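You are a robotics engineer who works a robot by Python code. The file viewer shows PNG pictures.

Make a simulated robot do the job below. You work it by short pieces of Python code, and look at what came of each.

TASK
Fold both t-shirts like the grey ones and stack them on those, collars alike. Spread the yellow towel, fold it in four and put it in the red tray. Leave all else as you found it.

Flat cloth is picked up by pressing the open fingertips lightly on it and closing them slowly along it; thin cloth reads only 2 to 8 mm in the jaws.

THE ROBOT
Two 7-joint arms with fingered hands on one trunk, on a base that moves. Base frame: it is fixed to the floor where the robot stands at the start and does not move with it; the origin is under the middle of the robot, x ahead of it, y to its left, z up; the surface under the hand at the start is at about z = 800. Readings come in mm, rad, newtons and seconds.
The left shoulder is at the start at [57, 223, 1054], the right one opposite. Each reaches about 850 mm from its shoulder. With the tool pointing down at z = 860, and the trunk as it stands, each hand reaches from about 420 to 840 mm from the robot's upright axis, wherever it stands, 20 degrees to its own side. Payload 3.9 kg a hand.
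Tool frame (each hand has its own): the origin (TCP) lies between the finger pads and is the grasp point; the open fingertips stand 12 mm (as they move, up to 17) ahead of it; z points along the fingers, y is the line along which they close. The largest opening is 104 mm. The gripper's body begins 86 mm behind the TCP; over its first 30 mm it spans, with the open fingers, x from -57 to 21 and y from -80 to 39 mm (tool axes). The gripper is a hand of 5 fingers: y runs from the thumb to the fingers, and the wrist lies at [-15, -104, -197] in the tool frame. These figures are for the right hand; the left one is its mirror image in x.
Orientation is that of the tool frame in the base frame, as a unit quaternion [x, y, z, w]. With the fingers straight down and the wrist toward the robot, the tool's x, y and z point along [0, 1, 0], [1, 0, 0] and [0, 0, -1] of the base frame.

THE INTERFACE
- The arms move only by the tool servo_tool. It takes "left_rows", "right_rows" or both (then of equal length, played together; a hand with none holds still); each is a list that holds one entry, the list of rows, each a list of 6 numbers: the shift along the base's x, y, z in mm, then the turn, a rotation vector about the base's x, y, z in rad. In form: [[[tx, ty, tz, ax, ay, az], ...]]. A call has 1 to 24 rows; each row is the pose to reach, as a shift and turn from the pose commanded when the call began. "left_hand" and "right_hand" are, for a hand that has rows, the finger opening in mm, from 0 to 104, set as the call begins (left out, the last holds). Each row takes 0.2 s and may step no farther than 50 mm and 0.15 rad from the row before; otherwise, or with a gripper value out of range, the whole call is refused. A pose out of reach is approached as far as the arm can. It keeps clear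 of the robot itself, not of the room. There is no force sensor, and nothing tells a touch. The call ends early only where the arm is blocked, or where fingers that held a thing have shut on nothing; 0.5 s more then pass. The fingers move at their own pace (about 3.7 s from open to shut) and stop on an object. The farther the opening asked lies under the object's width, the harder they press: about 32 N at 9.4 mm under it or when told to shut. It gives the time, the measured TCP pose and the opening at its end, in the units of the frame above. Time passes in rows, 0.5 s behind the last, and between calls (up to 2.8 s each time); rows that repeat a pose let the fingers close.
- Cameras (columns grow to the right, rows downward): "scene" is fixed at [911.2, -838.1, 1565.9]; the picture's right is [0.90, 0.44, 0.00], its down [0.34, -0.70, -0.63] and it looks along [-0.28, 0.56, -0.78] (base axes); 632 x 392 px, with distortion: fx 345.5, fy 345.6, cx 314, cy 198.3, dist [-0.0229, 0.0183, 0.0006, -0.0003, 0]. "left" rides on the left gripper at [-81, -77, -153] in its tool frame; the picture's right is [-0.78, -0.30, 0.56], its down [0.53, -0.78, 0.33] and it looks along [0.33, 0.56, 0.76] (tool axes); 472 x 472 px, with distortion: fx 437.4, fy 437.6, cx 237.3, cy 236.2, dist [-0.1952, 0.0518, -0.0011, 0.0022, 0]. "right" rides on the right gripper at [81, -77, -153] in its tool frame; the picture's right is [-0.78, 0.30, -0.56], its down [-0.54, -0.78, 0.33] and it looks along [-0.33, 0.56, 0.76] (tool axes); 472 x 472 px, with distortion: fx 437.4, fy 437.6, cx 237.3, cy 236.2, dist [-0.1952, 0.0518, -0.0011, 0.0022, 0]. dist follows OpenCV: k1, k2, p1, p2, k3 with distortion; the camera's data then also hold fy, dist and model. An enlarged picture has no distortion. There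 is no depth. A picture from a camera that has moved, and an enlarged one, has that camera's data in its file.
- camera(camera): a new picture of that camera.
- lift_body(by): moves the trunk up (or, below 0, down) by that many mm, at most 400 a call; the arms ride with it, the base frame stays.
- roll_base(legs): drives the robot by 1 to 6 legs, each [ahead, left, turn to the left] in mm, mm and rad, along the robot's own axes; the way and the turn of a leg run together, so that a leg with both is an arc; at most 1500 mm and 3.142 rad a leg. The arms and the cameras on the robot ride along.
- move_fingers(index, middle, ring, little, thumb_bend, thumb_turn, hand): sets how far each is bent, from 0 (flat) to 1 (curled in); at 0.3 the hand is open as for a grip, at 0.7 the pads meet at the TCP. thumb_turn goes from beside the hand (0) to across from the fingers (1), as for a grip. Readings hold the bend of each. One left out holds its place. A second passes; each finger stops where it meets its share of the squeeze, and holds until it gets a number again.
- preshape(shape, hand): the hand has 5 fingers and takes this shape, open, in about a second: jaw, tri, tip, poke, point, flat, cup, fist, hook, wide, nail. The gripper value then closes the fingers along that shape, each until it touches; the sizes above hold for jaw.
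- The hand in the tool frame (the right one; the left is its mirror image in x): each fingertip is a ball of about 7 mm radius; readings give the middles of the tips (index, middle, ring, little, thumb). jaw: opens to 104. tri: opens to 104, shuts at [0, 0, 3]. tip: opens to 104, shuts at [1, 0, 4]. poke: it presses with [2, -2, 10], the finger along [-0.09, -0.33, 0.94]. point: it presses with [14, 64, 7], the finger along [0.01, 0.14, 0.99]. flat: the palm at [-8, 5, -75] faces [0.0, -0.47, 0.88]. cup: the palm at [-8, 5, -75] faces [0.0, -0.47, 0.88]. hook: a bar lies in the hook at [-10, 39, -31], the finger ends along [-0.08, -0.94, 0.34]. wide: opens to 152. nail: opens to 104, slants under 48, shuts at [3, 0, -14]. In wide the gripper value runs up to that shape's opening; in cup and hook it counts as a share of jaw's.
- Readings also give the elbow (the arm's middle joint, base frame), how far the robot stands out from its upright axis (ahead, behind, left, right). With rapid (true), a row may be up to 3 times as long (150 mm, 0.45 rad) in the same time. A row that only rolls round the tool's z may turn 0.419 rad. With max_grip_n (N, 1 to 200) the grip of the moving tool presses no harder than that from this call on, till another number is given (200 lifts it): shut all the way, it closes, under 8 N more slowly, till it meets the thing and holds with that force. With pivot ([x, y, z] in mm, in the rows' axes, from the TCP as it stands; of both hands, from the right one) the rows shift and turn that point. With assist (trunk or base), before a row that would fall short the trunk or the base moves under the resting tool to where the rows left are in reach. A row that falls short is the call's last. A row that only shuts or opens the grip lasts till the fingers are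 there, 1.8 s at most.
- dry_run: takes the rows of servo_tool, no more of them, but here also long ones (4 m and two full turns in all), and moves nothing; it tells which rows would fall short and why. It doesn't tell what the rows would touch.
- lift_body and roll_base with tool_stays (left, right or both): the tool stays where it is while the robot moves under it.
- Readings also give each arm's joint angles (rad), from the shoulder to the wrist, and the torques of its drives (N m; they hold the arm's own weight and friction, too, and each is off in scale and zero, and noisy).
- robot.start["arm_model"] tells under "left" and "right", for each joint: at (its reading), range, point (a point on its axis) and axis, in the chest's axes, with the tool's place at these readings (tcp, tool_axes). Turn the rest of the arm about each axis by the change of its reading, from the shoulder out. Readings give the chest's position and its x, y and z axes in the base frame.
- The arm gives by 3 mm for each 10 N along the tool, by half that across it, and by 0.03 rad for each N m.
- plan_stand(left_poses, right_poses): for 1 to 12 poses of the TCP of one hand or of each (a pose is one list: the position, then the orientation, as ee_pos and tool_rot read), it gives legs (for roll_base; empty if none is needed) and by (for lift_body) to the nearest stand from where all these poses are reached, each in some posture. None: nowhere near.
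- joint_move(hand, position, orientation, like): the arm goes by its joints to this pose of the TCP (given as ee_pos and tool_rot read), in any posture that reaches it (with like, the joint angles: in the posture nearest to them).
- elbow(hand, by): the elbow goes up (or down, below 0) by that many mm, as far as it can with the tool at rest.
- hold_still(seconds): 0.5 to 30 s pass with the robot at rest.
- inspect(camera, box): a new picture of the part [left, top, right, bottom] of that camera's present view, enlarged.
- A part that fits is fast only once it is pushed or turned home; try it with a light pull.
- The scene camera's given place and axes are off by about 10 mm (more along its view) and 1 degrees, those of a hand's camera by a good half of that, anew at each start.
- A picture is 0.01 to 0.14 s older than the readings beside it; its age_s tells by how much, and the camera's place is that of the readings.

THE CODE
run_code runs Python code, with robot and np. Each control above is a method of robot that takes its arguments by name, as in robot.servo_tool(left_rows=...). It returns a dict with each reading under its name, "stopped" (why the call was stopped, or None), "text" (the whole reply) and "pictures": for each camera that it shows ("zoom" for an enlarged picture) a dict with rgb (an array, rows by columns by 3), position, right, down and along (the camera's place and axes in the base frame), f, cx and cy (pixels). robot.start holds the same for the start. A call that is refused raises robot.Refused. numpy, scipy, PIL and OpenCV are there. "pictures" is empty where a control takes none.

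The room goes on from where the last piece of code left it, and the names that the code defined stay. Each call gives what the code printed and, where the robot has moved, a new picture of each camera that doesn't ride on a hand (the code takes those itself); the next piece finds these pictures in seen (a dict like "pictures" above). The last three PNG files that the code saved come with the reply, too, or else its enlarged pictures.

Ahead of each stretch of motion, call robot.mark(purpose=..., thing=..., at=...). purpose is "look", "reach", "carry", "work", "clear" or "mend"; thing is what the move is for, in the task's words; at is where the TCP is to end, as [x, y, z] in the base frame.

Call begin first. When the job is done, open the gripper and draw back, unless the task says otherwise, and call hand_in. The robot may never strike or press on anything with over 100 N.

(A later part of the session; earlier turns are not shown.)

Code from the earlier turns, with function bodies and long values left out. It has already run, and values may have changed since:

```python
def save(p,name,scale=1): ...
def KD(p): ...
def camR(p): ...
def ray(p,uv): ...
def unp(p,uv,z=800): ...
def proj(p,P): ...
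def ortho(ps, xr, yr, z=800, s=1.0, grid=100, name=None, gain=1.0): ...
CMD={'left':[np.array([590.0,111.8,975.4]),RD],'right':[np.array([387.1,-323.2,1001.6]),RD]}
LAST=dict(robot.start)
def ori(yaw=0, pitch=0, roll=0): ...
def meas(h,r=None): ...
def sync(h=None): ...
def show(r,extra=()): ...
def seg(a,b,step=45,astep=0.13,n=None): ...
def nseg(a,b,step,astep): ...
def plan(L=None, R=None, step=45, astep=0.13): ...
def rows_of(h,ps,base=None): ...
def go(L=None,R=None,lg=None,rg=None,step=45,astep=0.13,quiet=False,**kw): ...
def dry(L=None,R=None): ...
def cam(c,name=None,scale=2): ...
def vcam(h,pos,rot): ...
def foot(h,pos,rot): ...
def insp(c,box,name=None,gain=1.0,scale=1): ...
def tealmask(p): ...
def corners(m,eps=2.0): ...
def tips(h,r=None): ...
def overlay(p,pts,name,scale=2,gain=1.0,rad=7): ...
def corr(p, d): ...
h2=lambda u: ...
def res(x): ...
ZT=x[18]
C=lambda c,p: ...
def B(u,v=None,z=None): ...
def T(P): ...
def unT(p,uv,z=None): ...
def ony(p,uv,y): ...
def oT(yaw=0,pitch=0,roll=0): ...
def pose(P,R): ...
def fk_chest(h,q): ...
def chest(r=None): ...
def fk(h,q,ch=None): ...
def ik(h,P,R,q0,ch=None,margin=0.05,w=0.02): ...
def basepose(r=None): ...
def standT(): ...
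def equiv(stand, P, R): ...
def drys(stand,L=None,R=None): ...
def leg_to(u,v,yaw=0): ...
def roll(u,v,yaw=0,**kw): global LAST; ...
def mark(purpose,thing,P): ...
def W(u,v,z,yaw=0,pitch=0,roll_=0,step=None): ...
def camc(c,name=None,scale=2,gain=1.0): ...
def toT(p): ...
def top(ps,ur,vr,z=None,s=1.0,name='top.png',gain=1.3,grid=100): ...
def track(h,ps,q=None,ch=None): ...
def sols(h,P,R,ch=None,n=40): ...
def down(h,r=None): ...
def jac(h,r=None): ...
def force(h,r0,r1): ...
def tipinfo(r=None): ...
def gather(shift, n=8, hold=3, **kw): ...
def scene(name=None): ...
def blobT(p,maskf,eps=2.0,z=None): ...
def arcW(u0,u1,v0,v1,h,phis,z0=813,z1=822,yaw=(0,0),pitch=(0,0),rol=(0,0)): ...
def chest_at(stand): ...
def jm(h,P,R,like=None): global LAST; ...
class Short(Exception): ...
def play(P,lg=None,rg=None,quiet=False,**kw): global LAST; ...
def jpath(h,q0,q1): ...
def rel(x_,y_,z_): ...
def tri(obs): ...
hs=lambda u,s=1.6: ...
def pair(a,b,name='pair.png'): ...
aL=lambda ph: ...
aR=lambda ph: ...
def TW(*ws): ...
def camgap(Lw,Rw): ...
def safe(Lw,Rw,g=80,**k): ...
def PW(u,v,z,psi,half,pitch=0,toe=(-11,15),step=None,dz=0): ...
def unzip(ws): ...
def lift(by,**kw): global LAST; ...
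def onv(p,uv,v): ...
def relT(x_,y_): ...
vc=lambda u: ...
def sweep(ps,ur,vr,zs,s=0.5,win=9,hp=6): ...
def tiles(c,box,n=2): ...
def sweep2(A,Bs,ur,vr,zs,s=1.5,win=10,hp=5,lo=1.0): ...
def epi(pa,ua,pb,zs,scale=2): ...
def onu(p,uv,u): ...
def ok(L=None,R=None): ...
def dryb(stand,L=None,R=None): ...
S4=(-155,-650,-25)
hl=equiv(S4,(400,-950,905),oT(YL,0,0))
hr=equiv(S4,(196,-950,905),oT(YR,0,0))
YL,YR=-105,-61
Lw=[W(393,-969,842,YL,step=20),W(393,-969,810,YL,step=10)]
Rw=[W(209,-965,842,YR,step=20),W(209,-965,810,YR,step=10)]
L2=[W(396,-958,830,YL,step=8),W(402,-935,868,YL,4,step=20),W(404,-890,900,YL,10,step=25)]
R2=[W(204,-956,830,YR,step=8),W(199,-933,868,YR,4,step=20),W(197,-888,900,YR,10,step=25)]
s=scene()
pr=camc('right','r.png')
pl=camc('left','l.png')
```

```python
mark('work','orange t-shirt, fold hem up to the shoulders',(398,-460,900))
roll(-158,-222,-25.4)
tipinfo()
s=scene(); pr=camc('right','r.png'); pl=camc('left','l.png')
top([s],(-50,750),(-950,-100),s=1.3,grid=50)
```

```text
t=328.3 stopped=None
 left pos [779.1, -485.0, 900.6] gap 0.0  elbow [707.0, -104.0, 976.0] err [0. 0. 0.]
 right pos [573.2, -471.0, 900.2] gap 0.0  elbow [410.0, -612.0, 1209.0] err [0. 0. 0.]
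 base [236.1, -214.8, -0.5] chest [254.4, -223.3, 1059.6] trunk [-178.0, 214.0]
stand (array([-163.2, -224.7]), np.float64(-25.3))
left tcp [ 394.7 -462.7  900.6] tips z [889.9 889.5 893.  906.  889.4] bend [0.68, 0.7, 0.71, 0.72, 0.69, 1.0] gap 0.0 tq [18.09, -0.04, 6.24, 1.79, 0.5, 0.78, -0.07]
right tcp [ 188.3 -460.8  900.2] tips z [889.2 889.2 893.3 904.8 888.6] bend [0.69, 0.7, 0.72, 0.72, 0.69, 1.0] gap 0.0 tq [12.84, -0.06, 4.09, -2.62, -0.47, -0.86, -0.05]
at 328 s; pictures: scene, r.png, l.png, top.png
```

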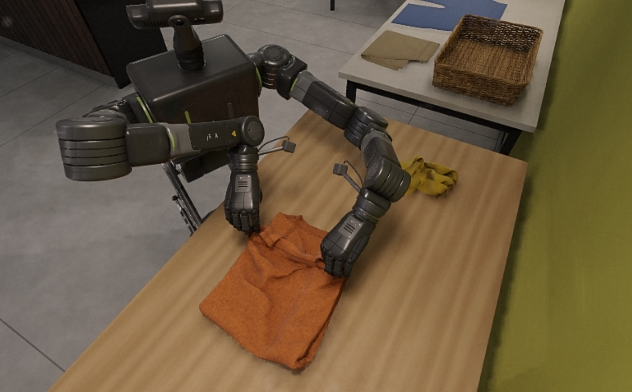

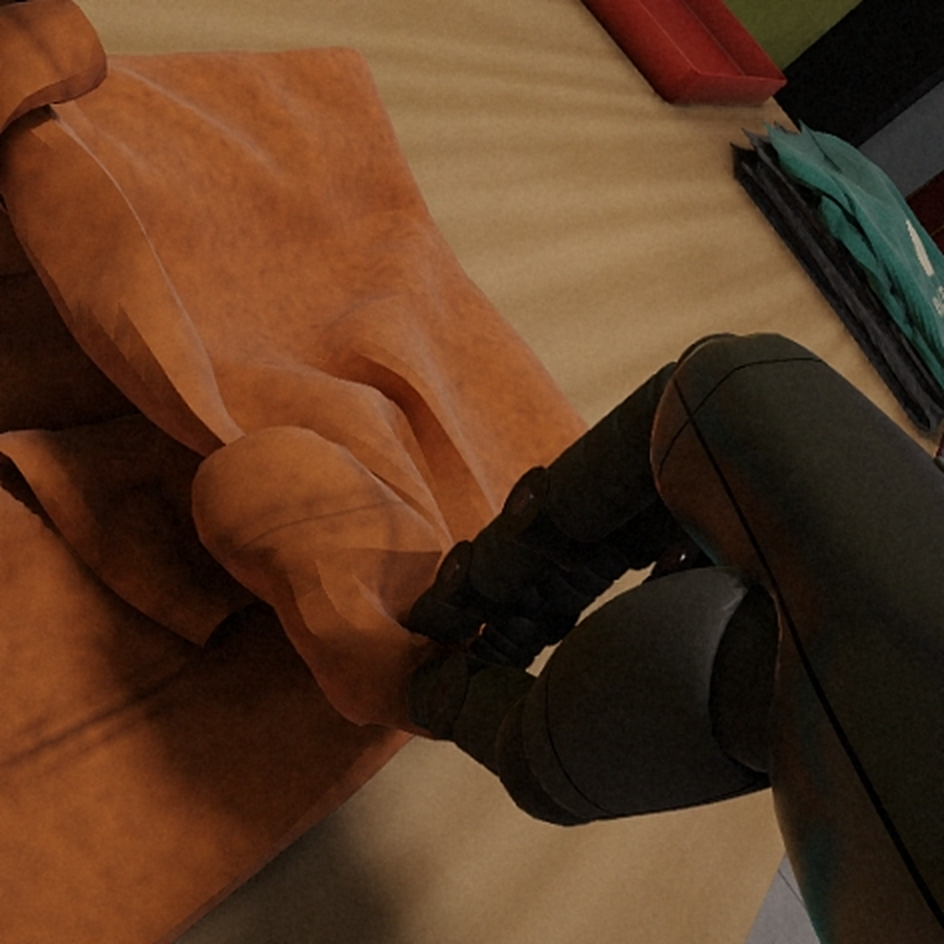

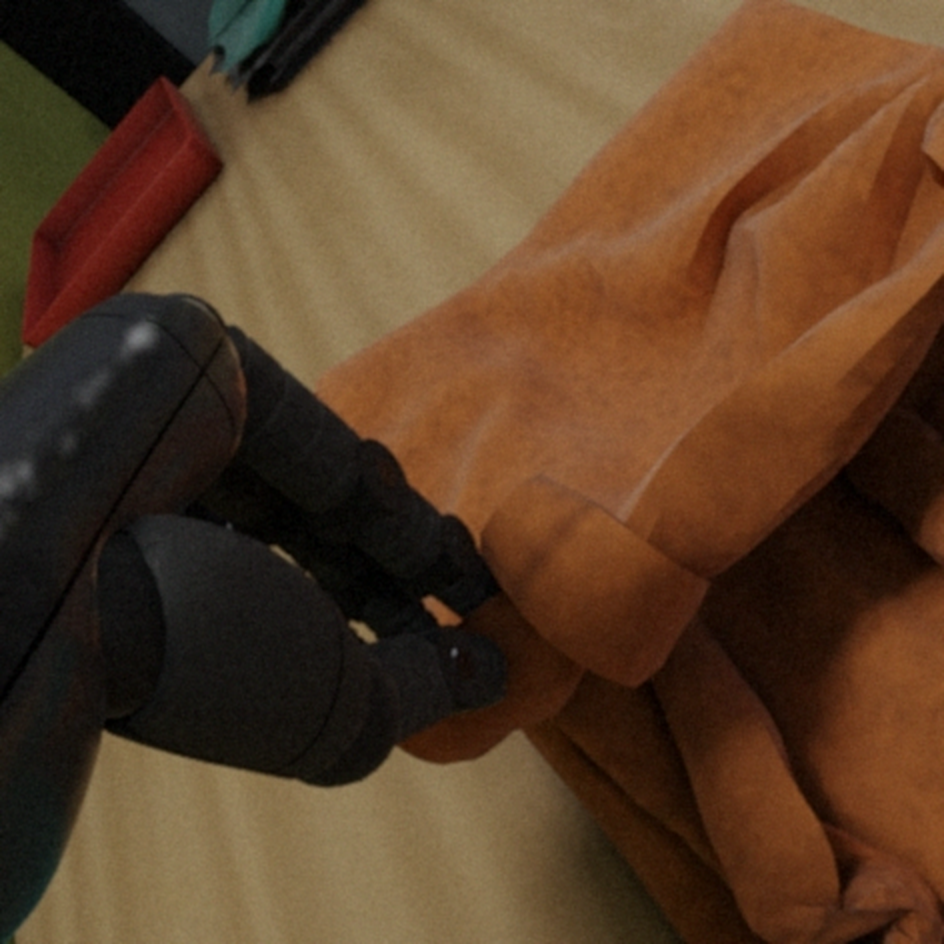

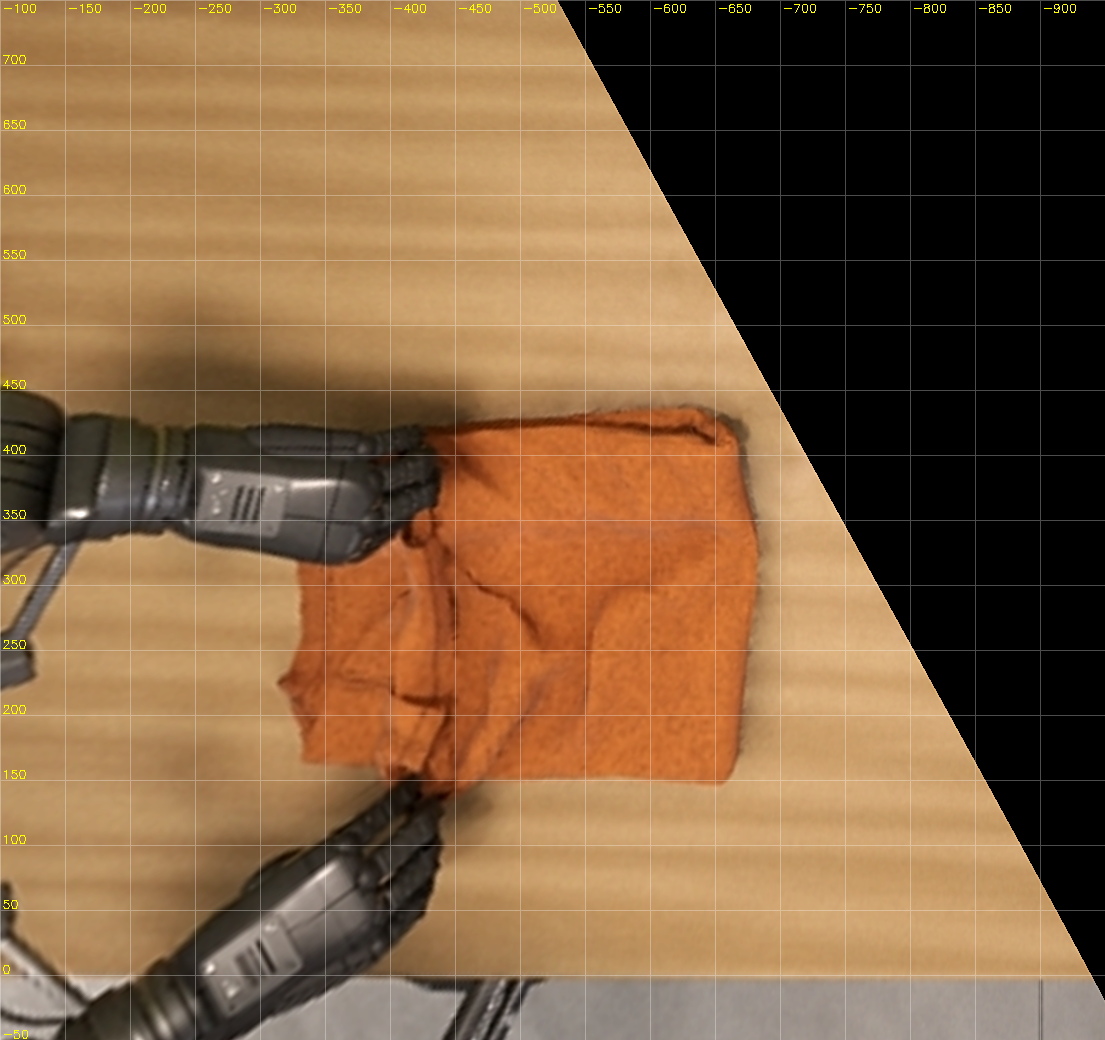

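```python
Lw=[W(399,-430,885,YL,15),W(399,-395,862,YL,22),W(397,-366,838,YL,25)]
Rw=[W(187,-428,885,YR,15),W(187,-393,862,YR,22),W(188,-364,838,YR,25)]
if safe(Lw,Rw):
    mark('work','orange t-shirt, fold hem up to the shoulders',(397,-366,838))
    r=go(L=Lw,R=Rw,step=25,quiet=True); tipinfo()
s=scene(); pr=camc('right','r.png'); pl=camc('left','l.png')
z=insp('scene',(190,190,390,385),'z.png',1.3,scale=2)
top([s],(-50,750),(-950,-100),s=1.3,grid=50)
```

```text
left tcp [ 397.2 -366.4  838.7] tips z [829.8 828.8 831.9 843.2 824.8] bend [0.68, 0.7, 0.71, 0.72, 0.69, 1.0] gap 0.0 tq [15.34, 3.52, 5.74, 2.24, 0.61, 0.29, -0.07]
right tcp [ 187.8 -364.7  838.2] tips z [828.4 829.2 831.3 842.4 824.6] bend [0.68, 0.71, 0.72, 0.72, 0.7, 1.0] gap 0.0 tq [11.76, 1.81, 4.47, -1.59, -0.27, -1.03, -0.09]
at 330 s; pictures: scene, l.png, z.png, top.png
```

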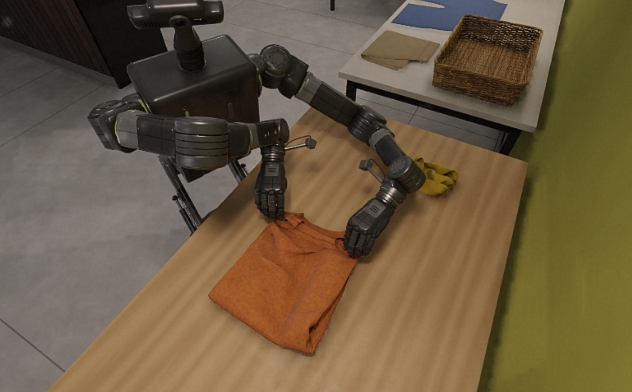

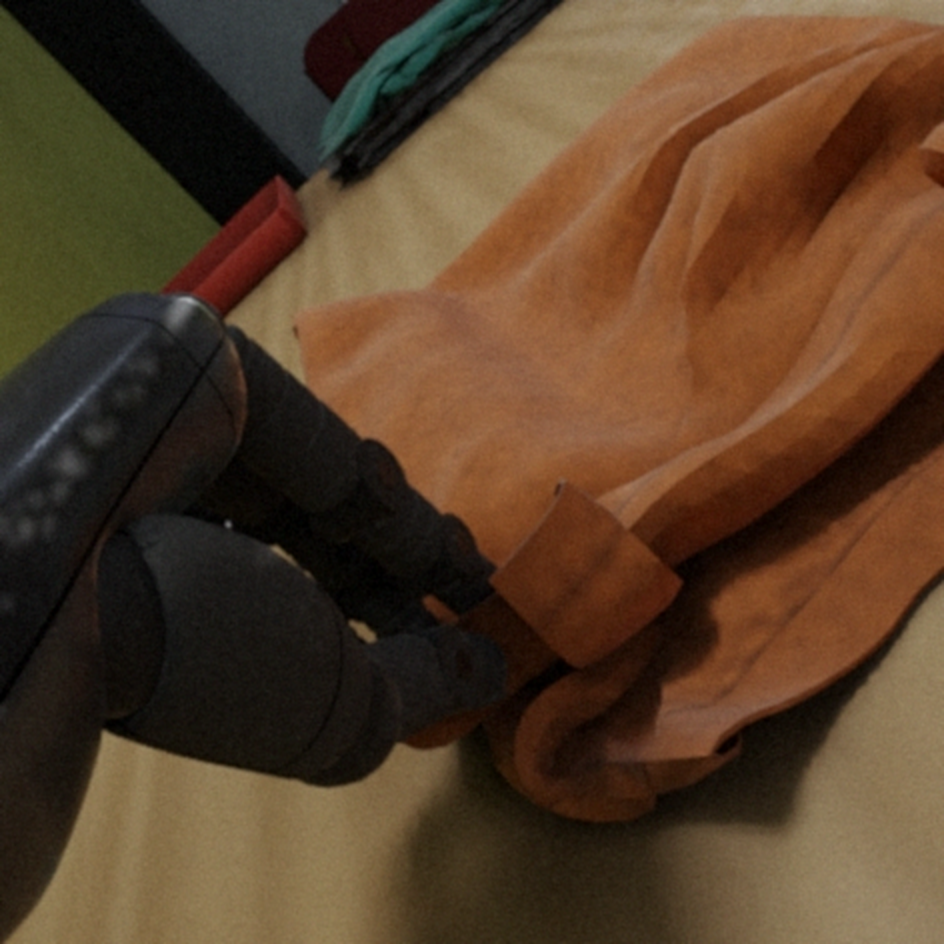

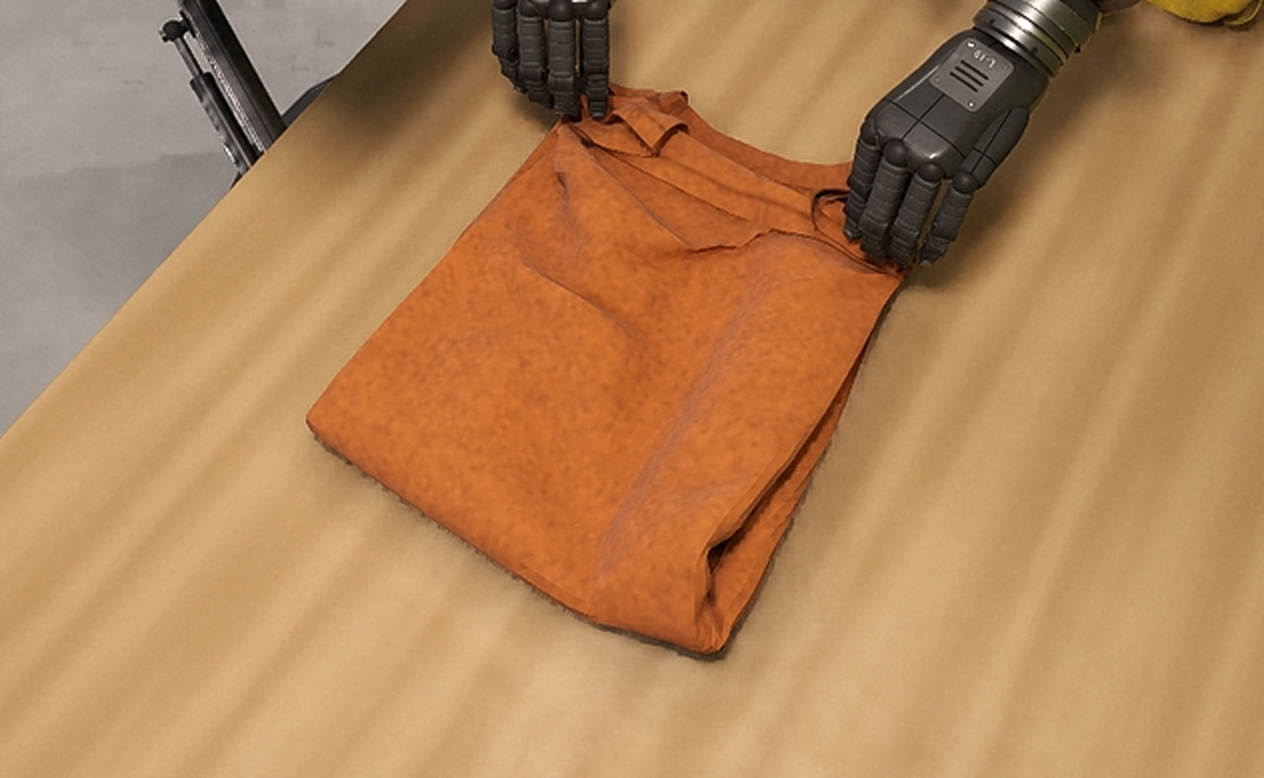

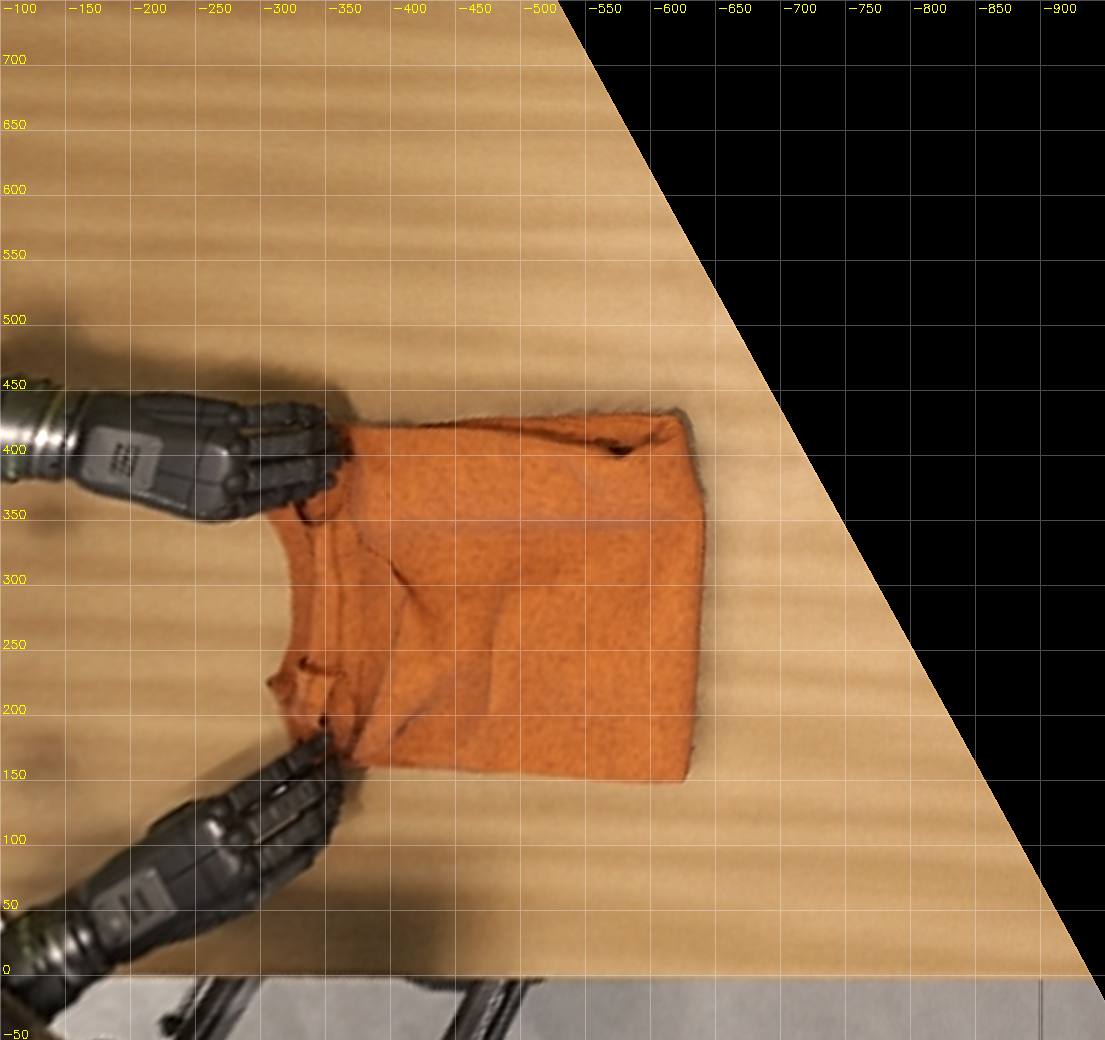

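```python
S5=(-155,-345,-25)
print(dryb(S5,[W(402,-610,900,-101),W(402,-618,812,-101,-5),W(402,-598,812,-101,-5)],[W(182,-610,900,-73),W(182,-615,812,-73,-5),W(182,-598,812,-73,-5)]))
hl=equiv(S5,(402,-605,905),oT(-101,0,0)); hr=equiv(S5,(182,-605,905),oT(-73,0,0))
print(T(hl[0]),T(hr[0]))
Lw=[W(397,-365,840,YL,22,step=8),W(397,-362,843,YL,10,step=8),W(396,-356,840,YL,0),W(396,-318,840,YL,0,step=20),W(398,-335,885,YL,0),hl]
Rw=[W(188,-363,840,YR,22,step=8),W(188,-360,843,YR,10,step=8),W(188,-354,840,YR,0),W(186,-316,840,YR+4,0,step=20),W(184,-335,885,YR,0),hr]
print(safe(Lw,Rw))
```

```text
OK
[ 392.47 -487.6   905.  ] [ 172.47 -486.46  905.  ]
True
at 330 s; pictures: scene
```

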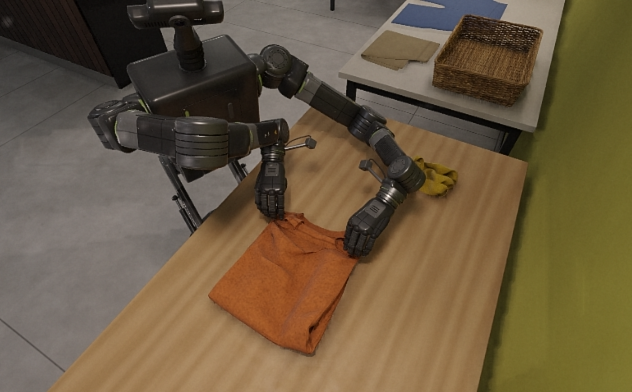

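```python
mark('clear','orange t-shirt',T(hl[0]))
P=plan(Lw,Rw)
for h in P: P[h]=[P[h][0]]*2+list(P[h])
r=play(P,lg=52,rg=52,quiet=True)
mark('reach','orange t-shirt, corners of the fold',(402,-605,905))
roll(*S5)
s=scene(); pr=camc('right','r.png'); pl=camc('left','l.png')
z=insp('scene',(190,190,390,385),'z.png',1.3,scale=2)
top([pr,pl,s],(-50,750),(-950,-100),s=1.3,grid=50,z=ZT+8)
```

```text
t=335.4 stopped=None
 left pos [777.8, -629.8, 904.2] gap 52.2  elbow [703.0, -267.0, 1006.0] err [0. 0. 0.]
 right pos [557.8, -616.8, 904.2] gap 52.2  elbow [381.0, -765.0, 1212.0] err [0. 0. 0.]
 base [237.6, -332.0, -0.496] chest [255.7, -345.6, 1059.6] trunk [-178.0, 214.0]
stand (array([-154.8, -341.6]), np.float64(-25.07))
at 335 s; pictures: scene, l.png, z.png, top.png
```

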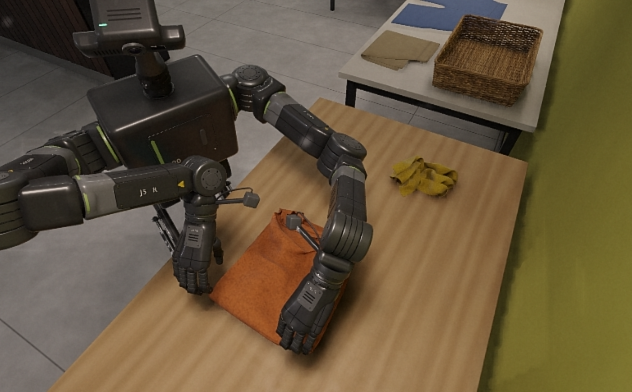

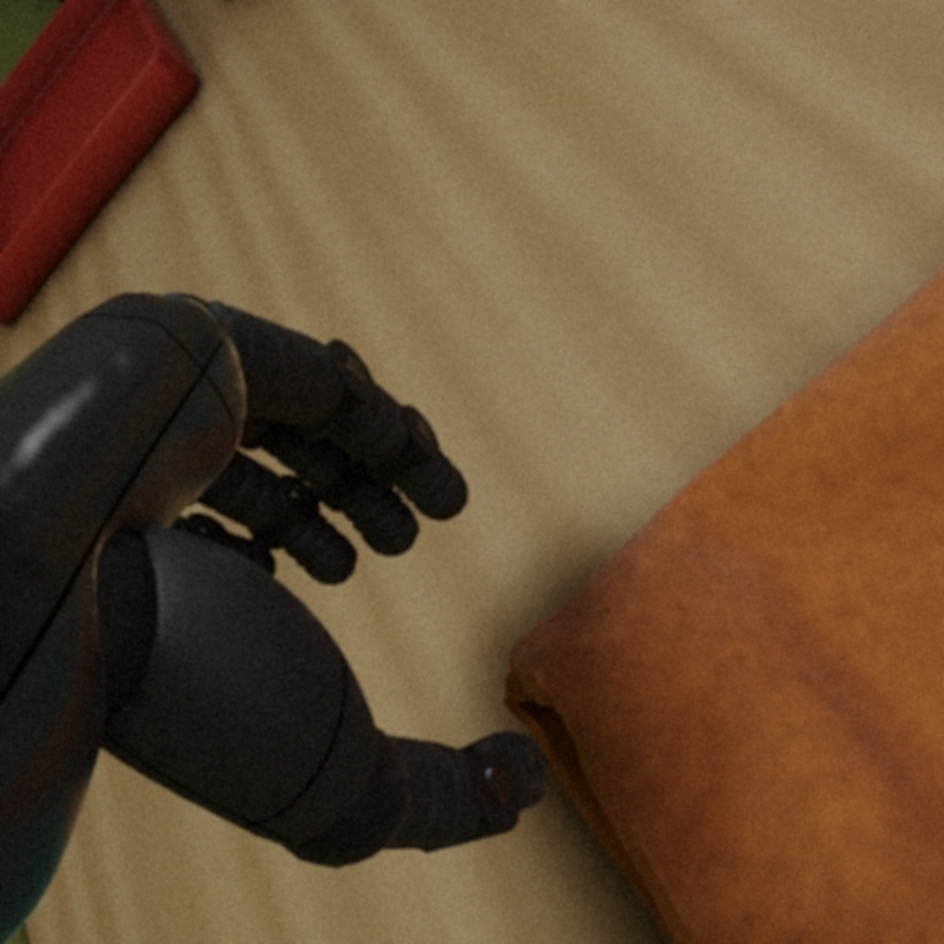

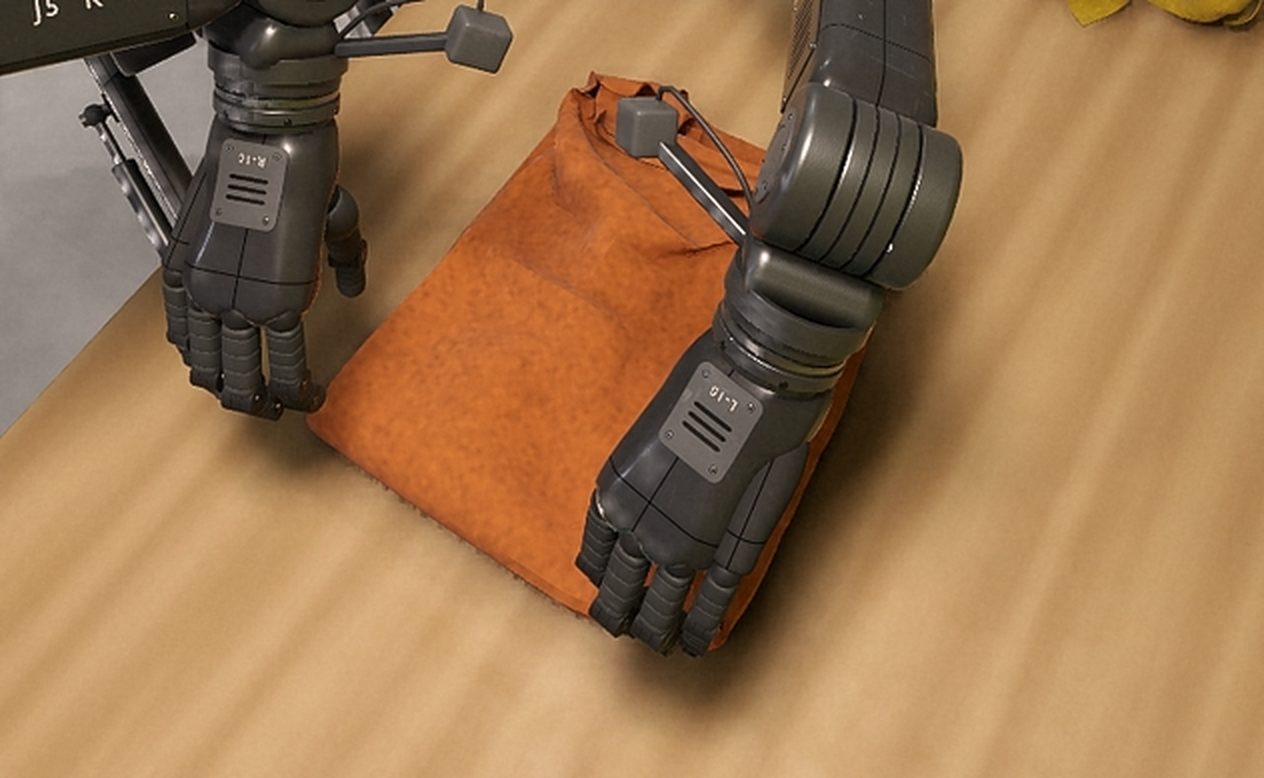

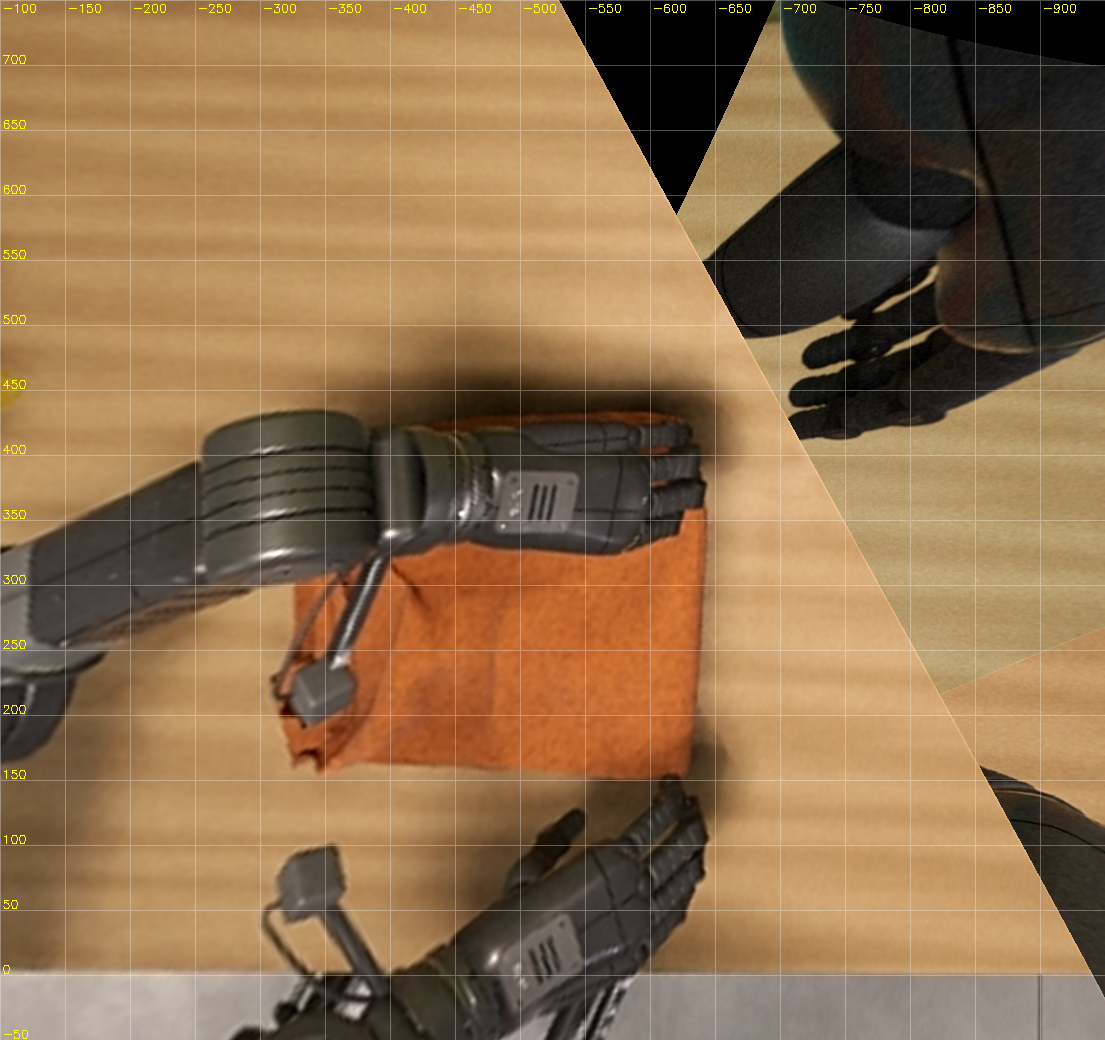

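```python
top([pr,pl],(100,500),(-720,-480),s=2.5,grid=50,z=ZT+10,name='top.png')
top([pl,pr],(100,500),(-720,-480),s=2.5,grid=50,z=ZT+10,name='top2.png')
print(LAST['right_joint angles'],LAST['left_joint angles'])
```

```text
[2.279, 0.325, -1.927, 2.129, 1.562, -1.703, 2.531] [1.552, 0.232, -1.011, 1.093, 1.499, -1.381, -0.56]
at 335 s; pictures: top.png, top2.png
```

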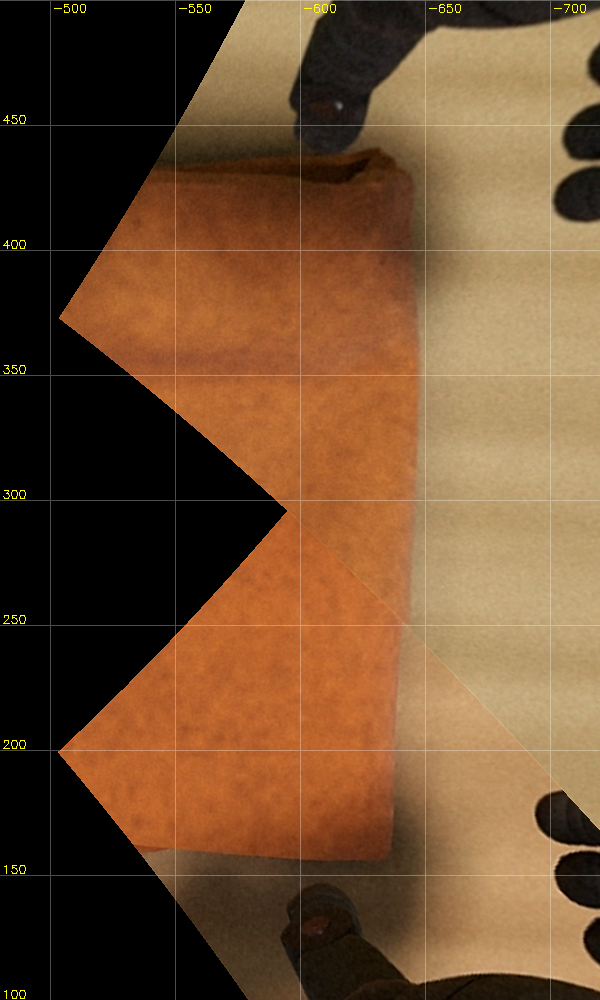

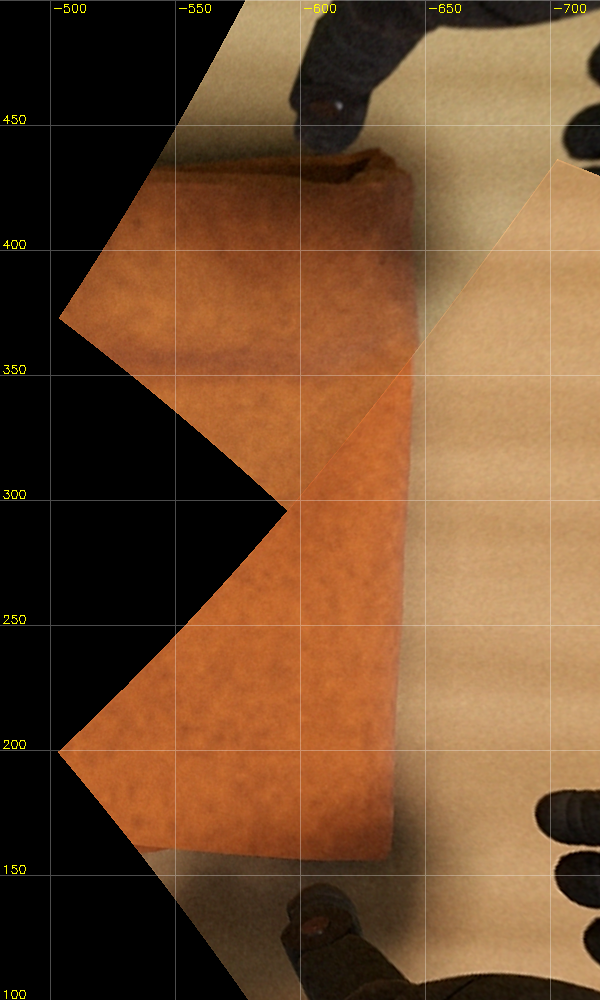

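```python
Lw=[W(403,-617,850,-101,-5,step=25),W(403,-617,812,-101,-5,step=10)]
Rw=[W(186,-613,850,-75,-5,step=25),W(186,-613,812,-75,-5,step=10)]
if safe(Lw,Rw):
    mark('reach','orange t-shirt, corners of the fold',(403,-617,812))
    r=go(L=Lw,R=Rw,lg=52,rg=52,quiet=True); tipinfo()
    P={}
    for h in('left','right'):
        p_,R_=CMD[h]; d=B(0,20,0)-B(0,0,0)
        P[h]=[(p_+d*min(1,(i+1)/9),R_) for i in range(13)]
    r=play(P,lg=0,rg=0,quiet=True); tipinfo()
    mark('carry','orange t-shirt',(294,-575,870))
    r=go(L=[W(403,-594,830,-101,-3,step=8),W(403,-580,870,-101,0,step=20)],R=[W(186,-590,830,-75,-3,step=8),W(185,-576,870,-75,0,step=20)],quiet=True); tipinfo()
s=scene(); pr=camc('right','r.png'); pl=camc('left','l.png')
z=insp('scene',(190,190,390,385),'z.png',1.3,scale=2)
```

```text
left tcp [ 402.5 -616.5  815. ] tips z [801.7 800.5 803.8 817.1 808. ] bend [0.5, 0.5, 0.5, 0.5, 0.5, 1.0] gap 52.6 tq [17.22, -0.75, 3.78, 1.46, 0.26, 0.48, -0.12]
right tcp [ 185.8 -611.8  814.5] tips z [800.7 800.5 803.6 816.  808.1] bend [0.5, 0.5, 0.5, 0.5, 0.5, 1.0] gap 52.2 tq [11.79, -0.83, 3.48, -1.58, 0.08, -0.41, -0.19]
left tcp [ 402.9 -596.3  816.5] tips z [804.  804.  808.4 821.1 808.9] bend [0.67, 0.7, 0.71, 0.72, 0.65, 1.0] gap 0.0 tq [14.33, 1.04, 3.59, 1.15, -0.27, 0.23, -0.08]
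right tcp [ 186.8 -590.9  815.8] tips z [804.9 803.2 807.  820.7 808.3] bend [0.7, 0.7, 0.71, 0.72, 0.63, 1.0] gap 0.0 tq [10.87, -1.39, 2.41, -1.5, 0.23, -0.43, -0.14]
left tcp [ 402.7 -578.3  870.7] tips z [858.7 858.5 862.6 875.4 860.6] bend [0.67, 0.7, 0.71, 0.72, 0.66, 1.0] gap 0.0 tq [18.59, 0.07, 6.66, 1.79, 0.27, 0.77, -0.06]
right tcp [ 184.1 -574.8  870.2] tips z [860.  857.3 862.2 875.6 860.2] bend [0.69, 0.7, 0.71, 0.72, 0.65, 1.0] gap 0.0 tq [13.65, 0.26, 4.6, -1.99, -0.1, -0.87, -0.04]
at 343 s; pictures: scene, r.png, l.png, z.png
```

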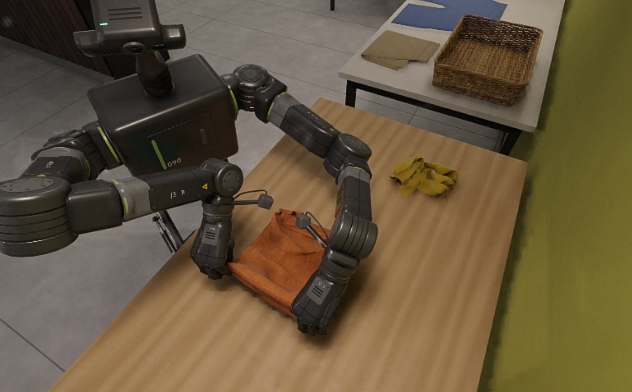

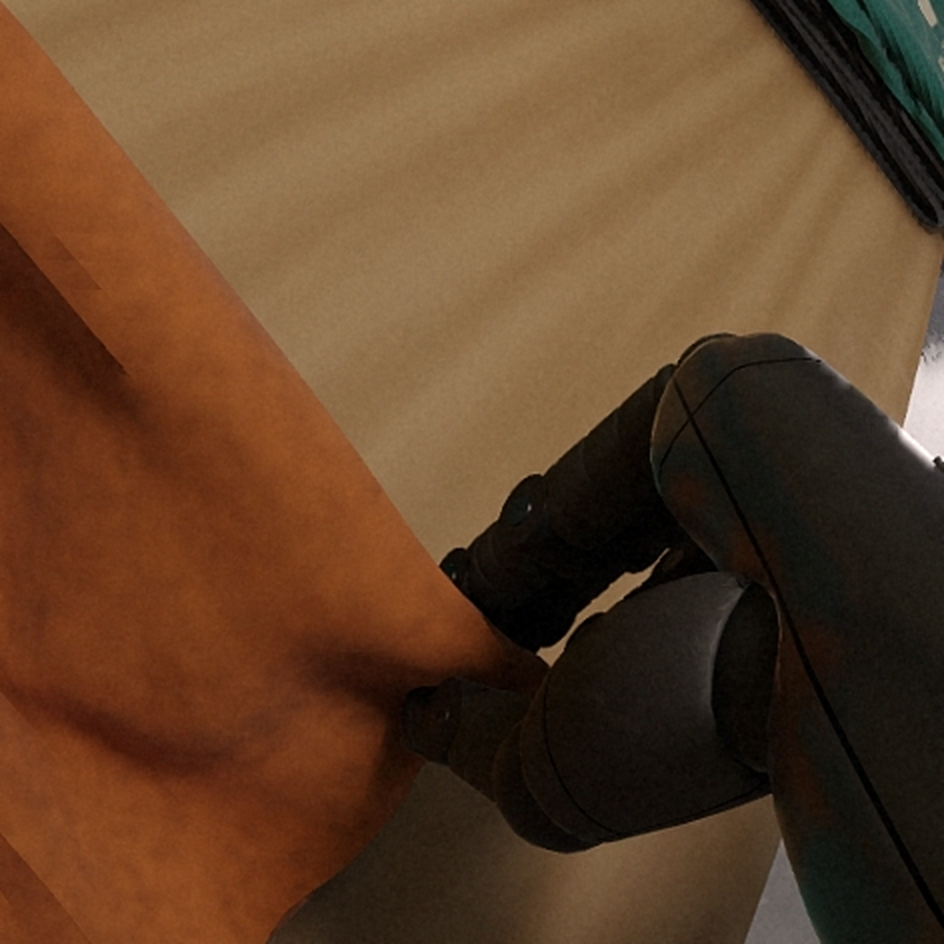

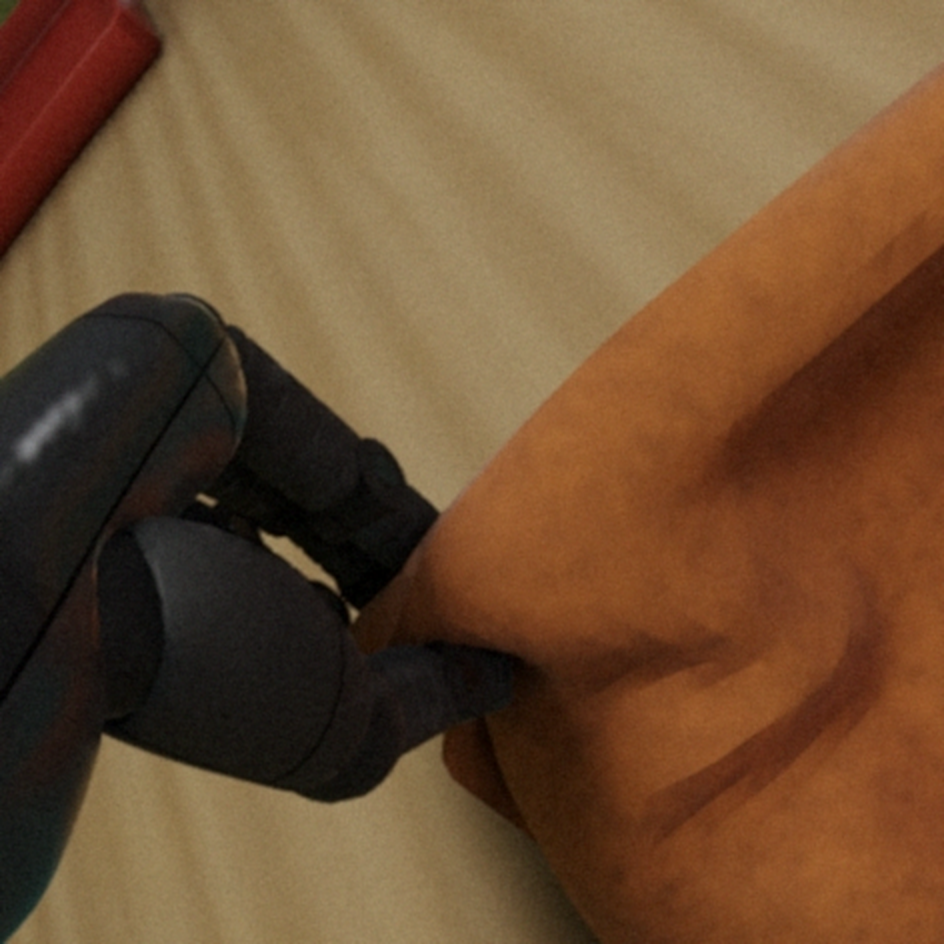

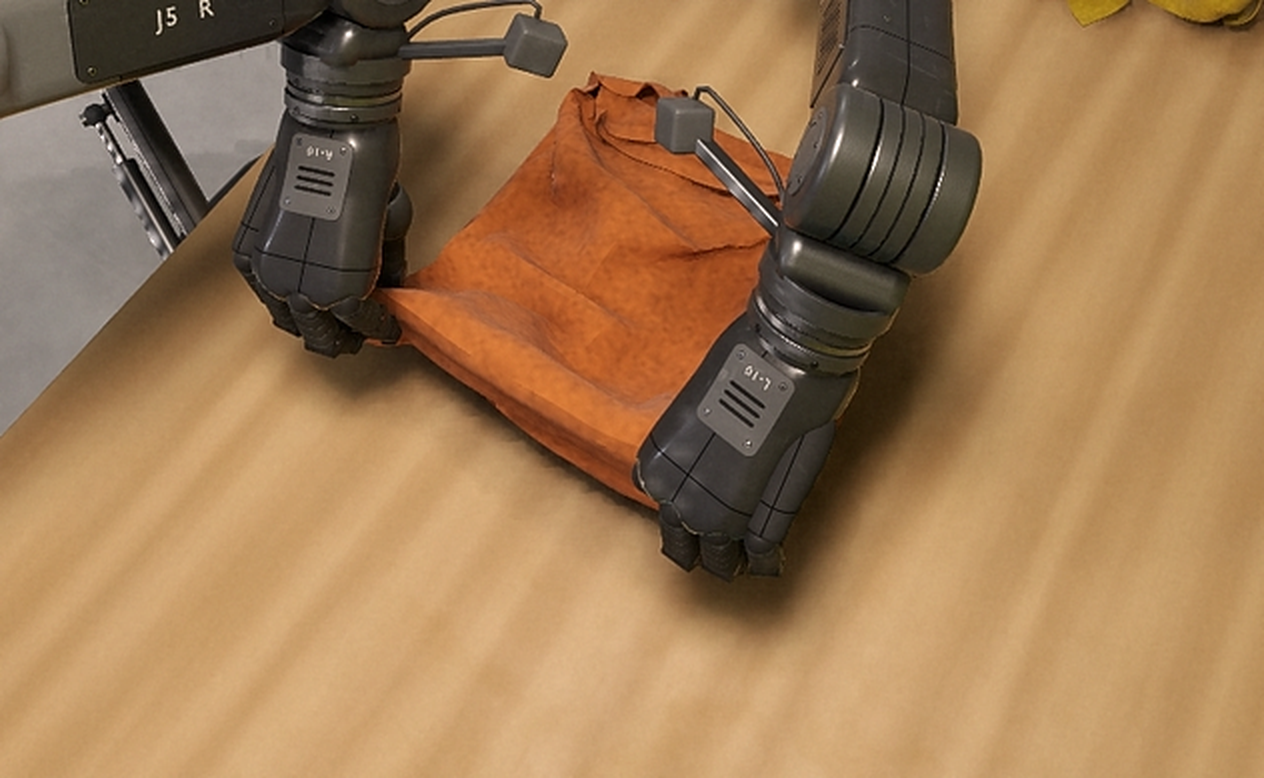

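```python
H=110
Lw,Rw=unzip([PW(294,-556,925,-89,H),PW(296,-530,990,-87,H),PW(300,-505,1050,-83,H)])
if safe(Lw,Rw):
    mark('carry','orange t-shirt',(300,-505,1240))
    r=go(L=Lw,R=Rw,step=35)
    print(LAST['right_joint angles'],LAST['left_joint angles'])
    r=lift(190)
    print(LAST['right_joint angles'],LAST['left_joint angles']); tipinfo()
s=scene(); pr=camc('right','r.png'); pl=camc('left','l.png')
z=insp('scene',(130,100,420,385),'z.png',1.3,scale=2)
```

```text
t=345.5 stopped=None
 left pos [791.9, -513.5, 1051.0] gap 0.0  elbow [721.0, -189.0, 1066.0] err [0.  1.2 1. ]
 right pos [571.6, -527.6, 1050.2] gap 0.0  elbow [363.0, -687.0, 1295.0] err [-0.7  1.1  0.2]
 base [237.6, -331.9, -0.496] chest [255.7, -343.4, 1060.5] trunk [-178.0, 214.0]
[2.569, 0.141, -1.721, 1.852, 1.897, -1.812, 2.299] [1.728, 0.475, -0.871, 1.3, 1.614, -1.632, -0.354]
t=348.5 stopped=None
 left pos [791.9, -514.1, 1239.9] gap 0.0  elbow [672.0, -228.0, 1246.0] err [0. 0. 0.]
 right pos [571.9, -527.5, 1240.0] gap 0.0  elbow [371.0, -695.0, 1427.0] err [0. 0. 0.]
 base [237.6, -331.9, -0.496] chest [215.6, -321.8, 1253.9] trunk [-368.0, 24.0]
 chest axes [[0.8789, -0.477, -0.0051], [0.4771, 0.8789, -0.0007], [0.0048, -0.0019, 1.0]]
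[array([ 409.2, -491. , 1239.9]), array([ 190.3, -517.3, 1240. ])]
[2.129, 0.154, -1.55, 1.752, 1.635, -2.012, 2.243] [1.496, 0.274, -0.6, 1.054, 1.314, -1.768, -0.534]
left tcp [ 409.2 -491.  1239.9] tips z [1227.9 1227.7 1231.9 1244.7 1229.8] bend [0.67, 0.7, 0.71, 0.72, 0.66, 1.0] gap 0.0 tq [19.91, 1.38, 4.34, 2.74, 0.27, 0.76, 0.02]
right tcp [ 190.3 -517.3 1240. ] tips z [1229.  1227.1 1231.8 1245.2 1230.1] bend [0.7, 0.7, 0.71, 0.72, 0.65, 1.0] gap 0.0 tq [13.81, 0.78, 5.33, -3.61, -0.27, -0.83, -0.09]
at 349 s; pictures: scene, r.png, l.png, z.png
```

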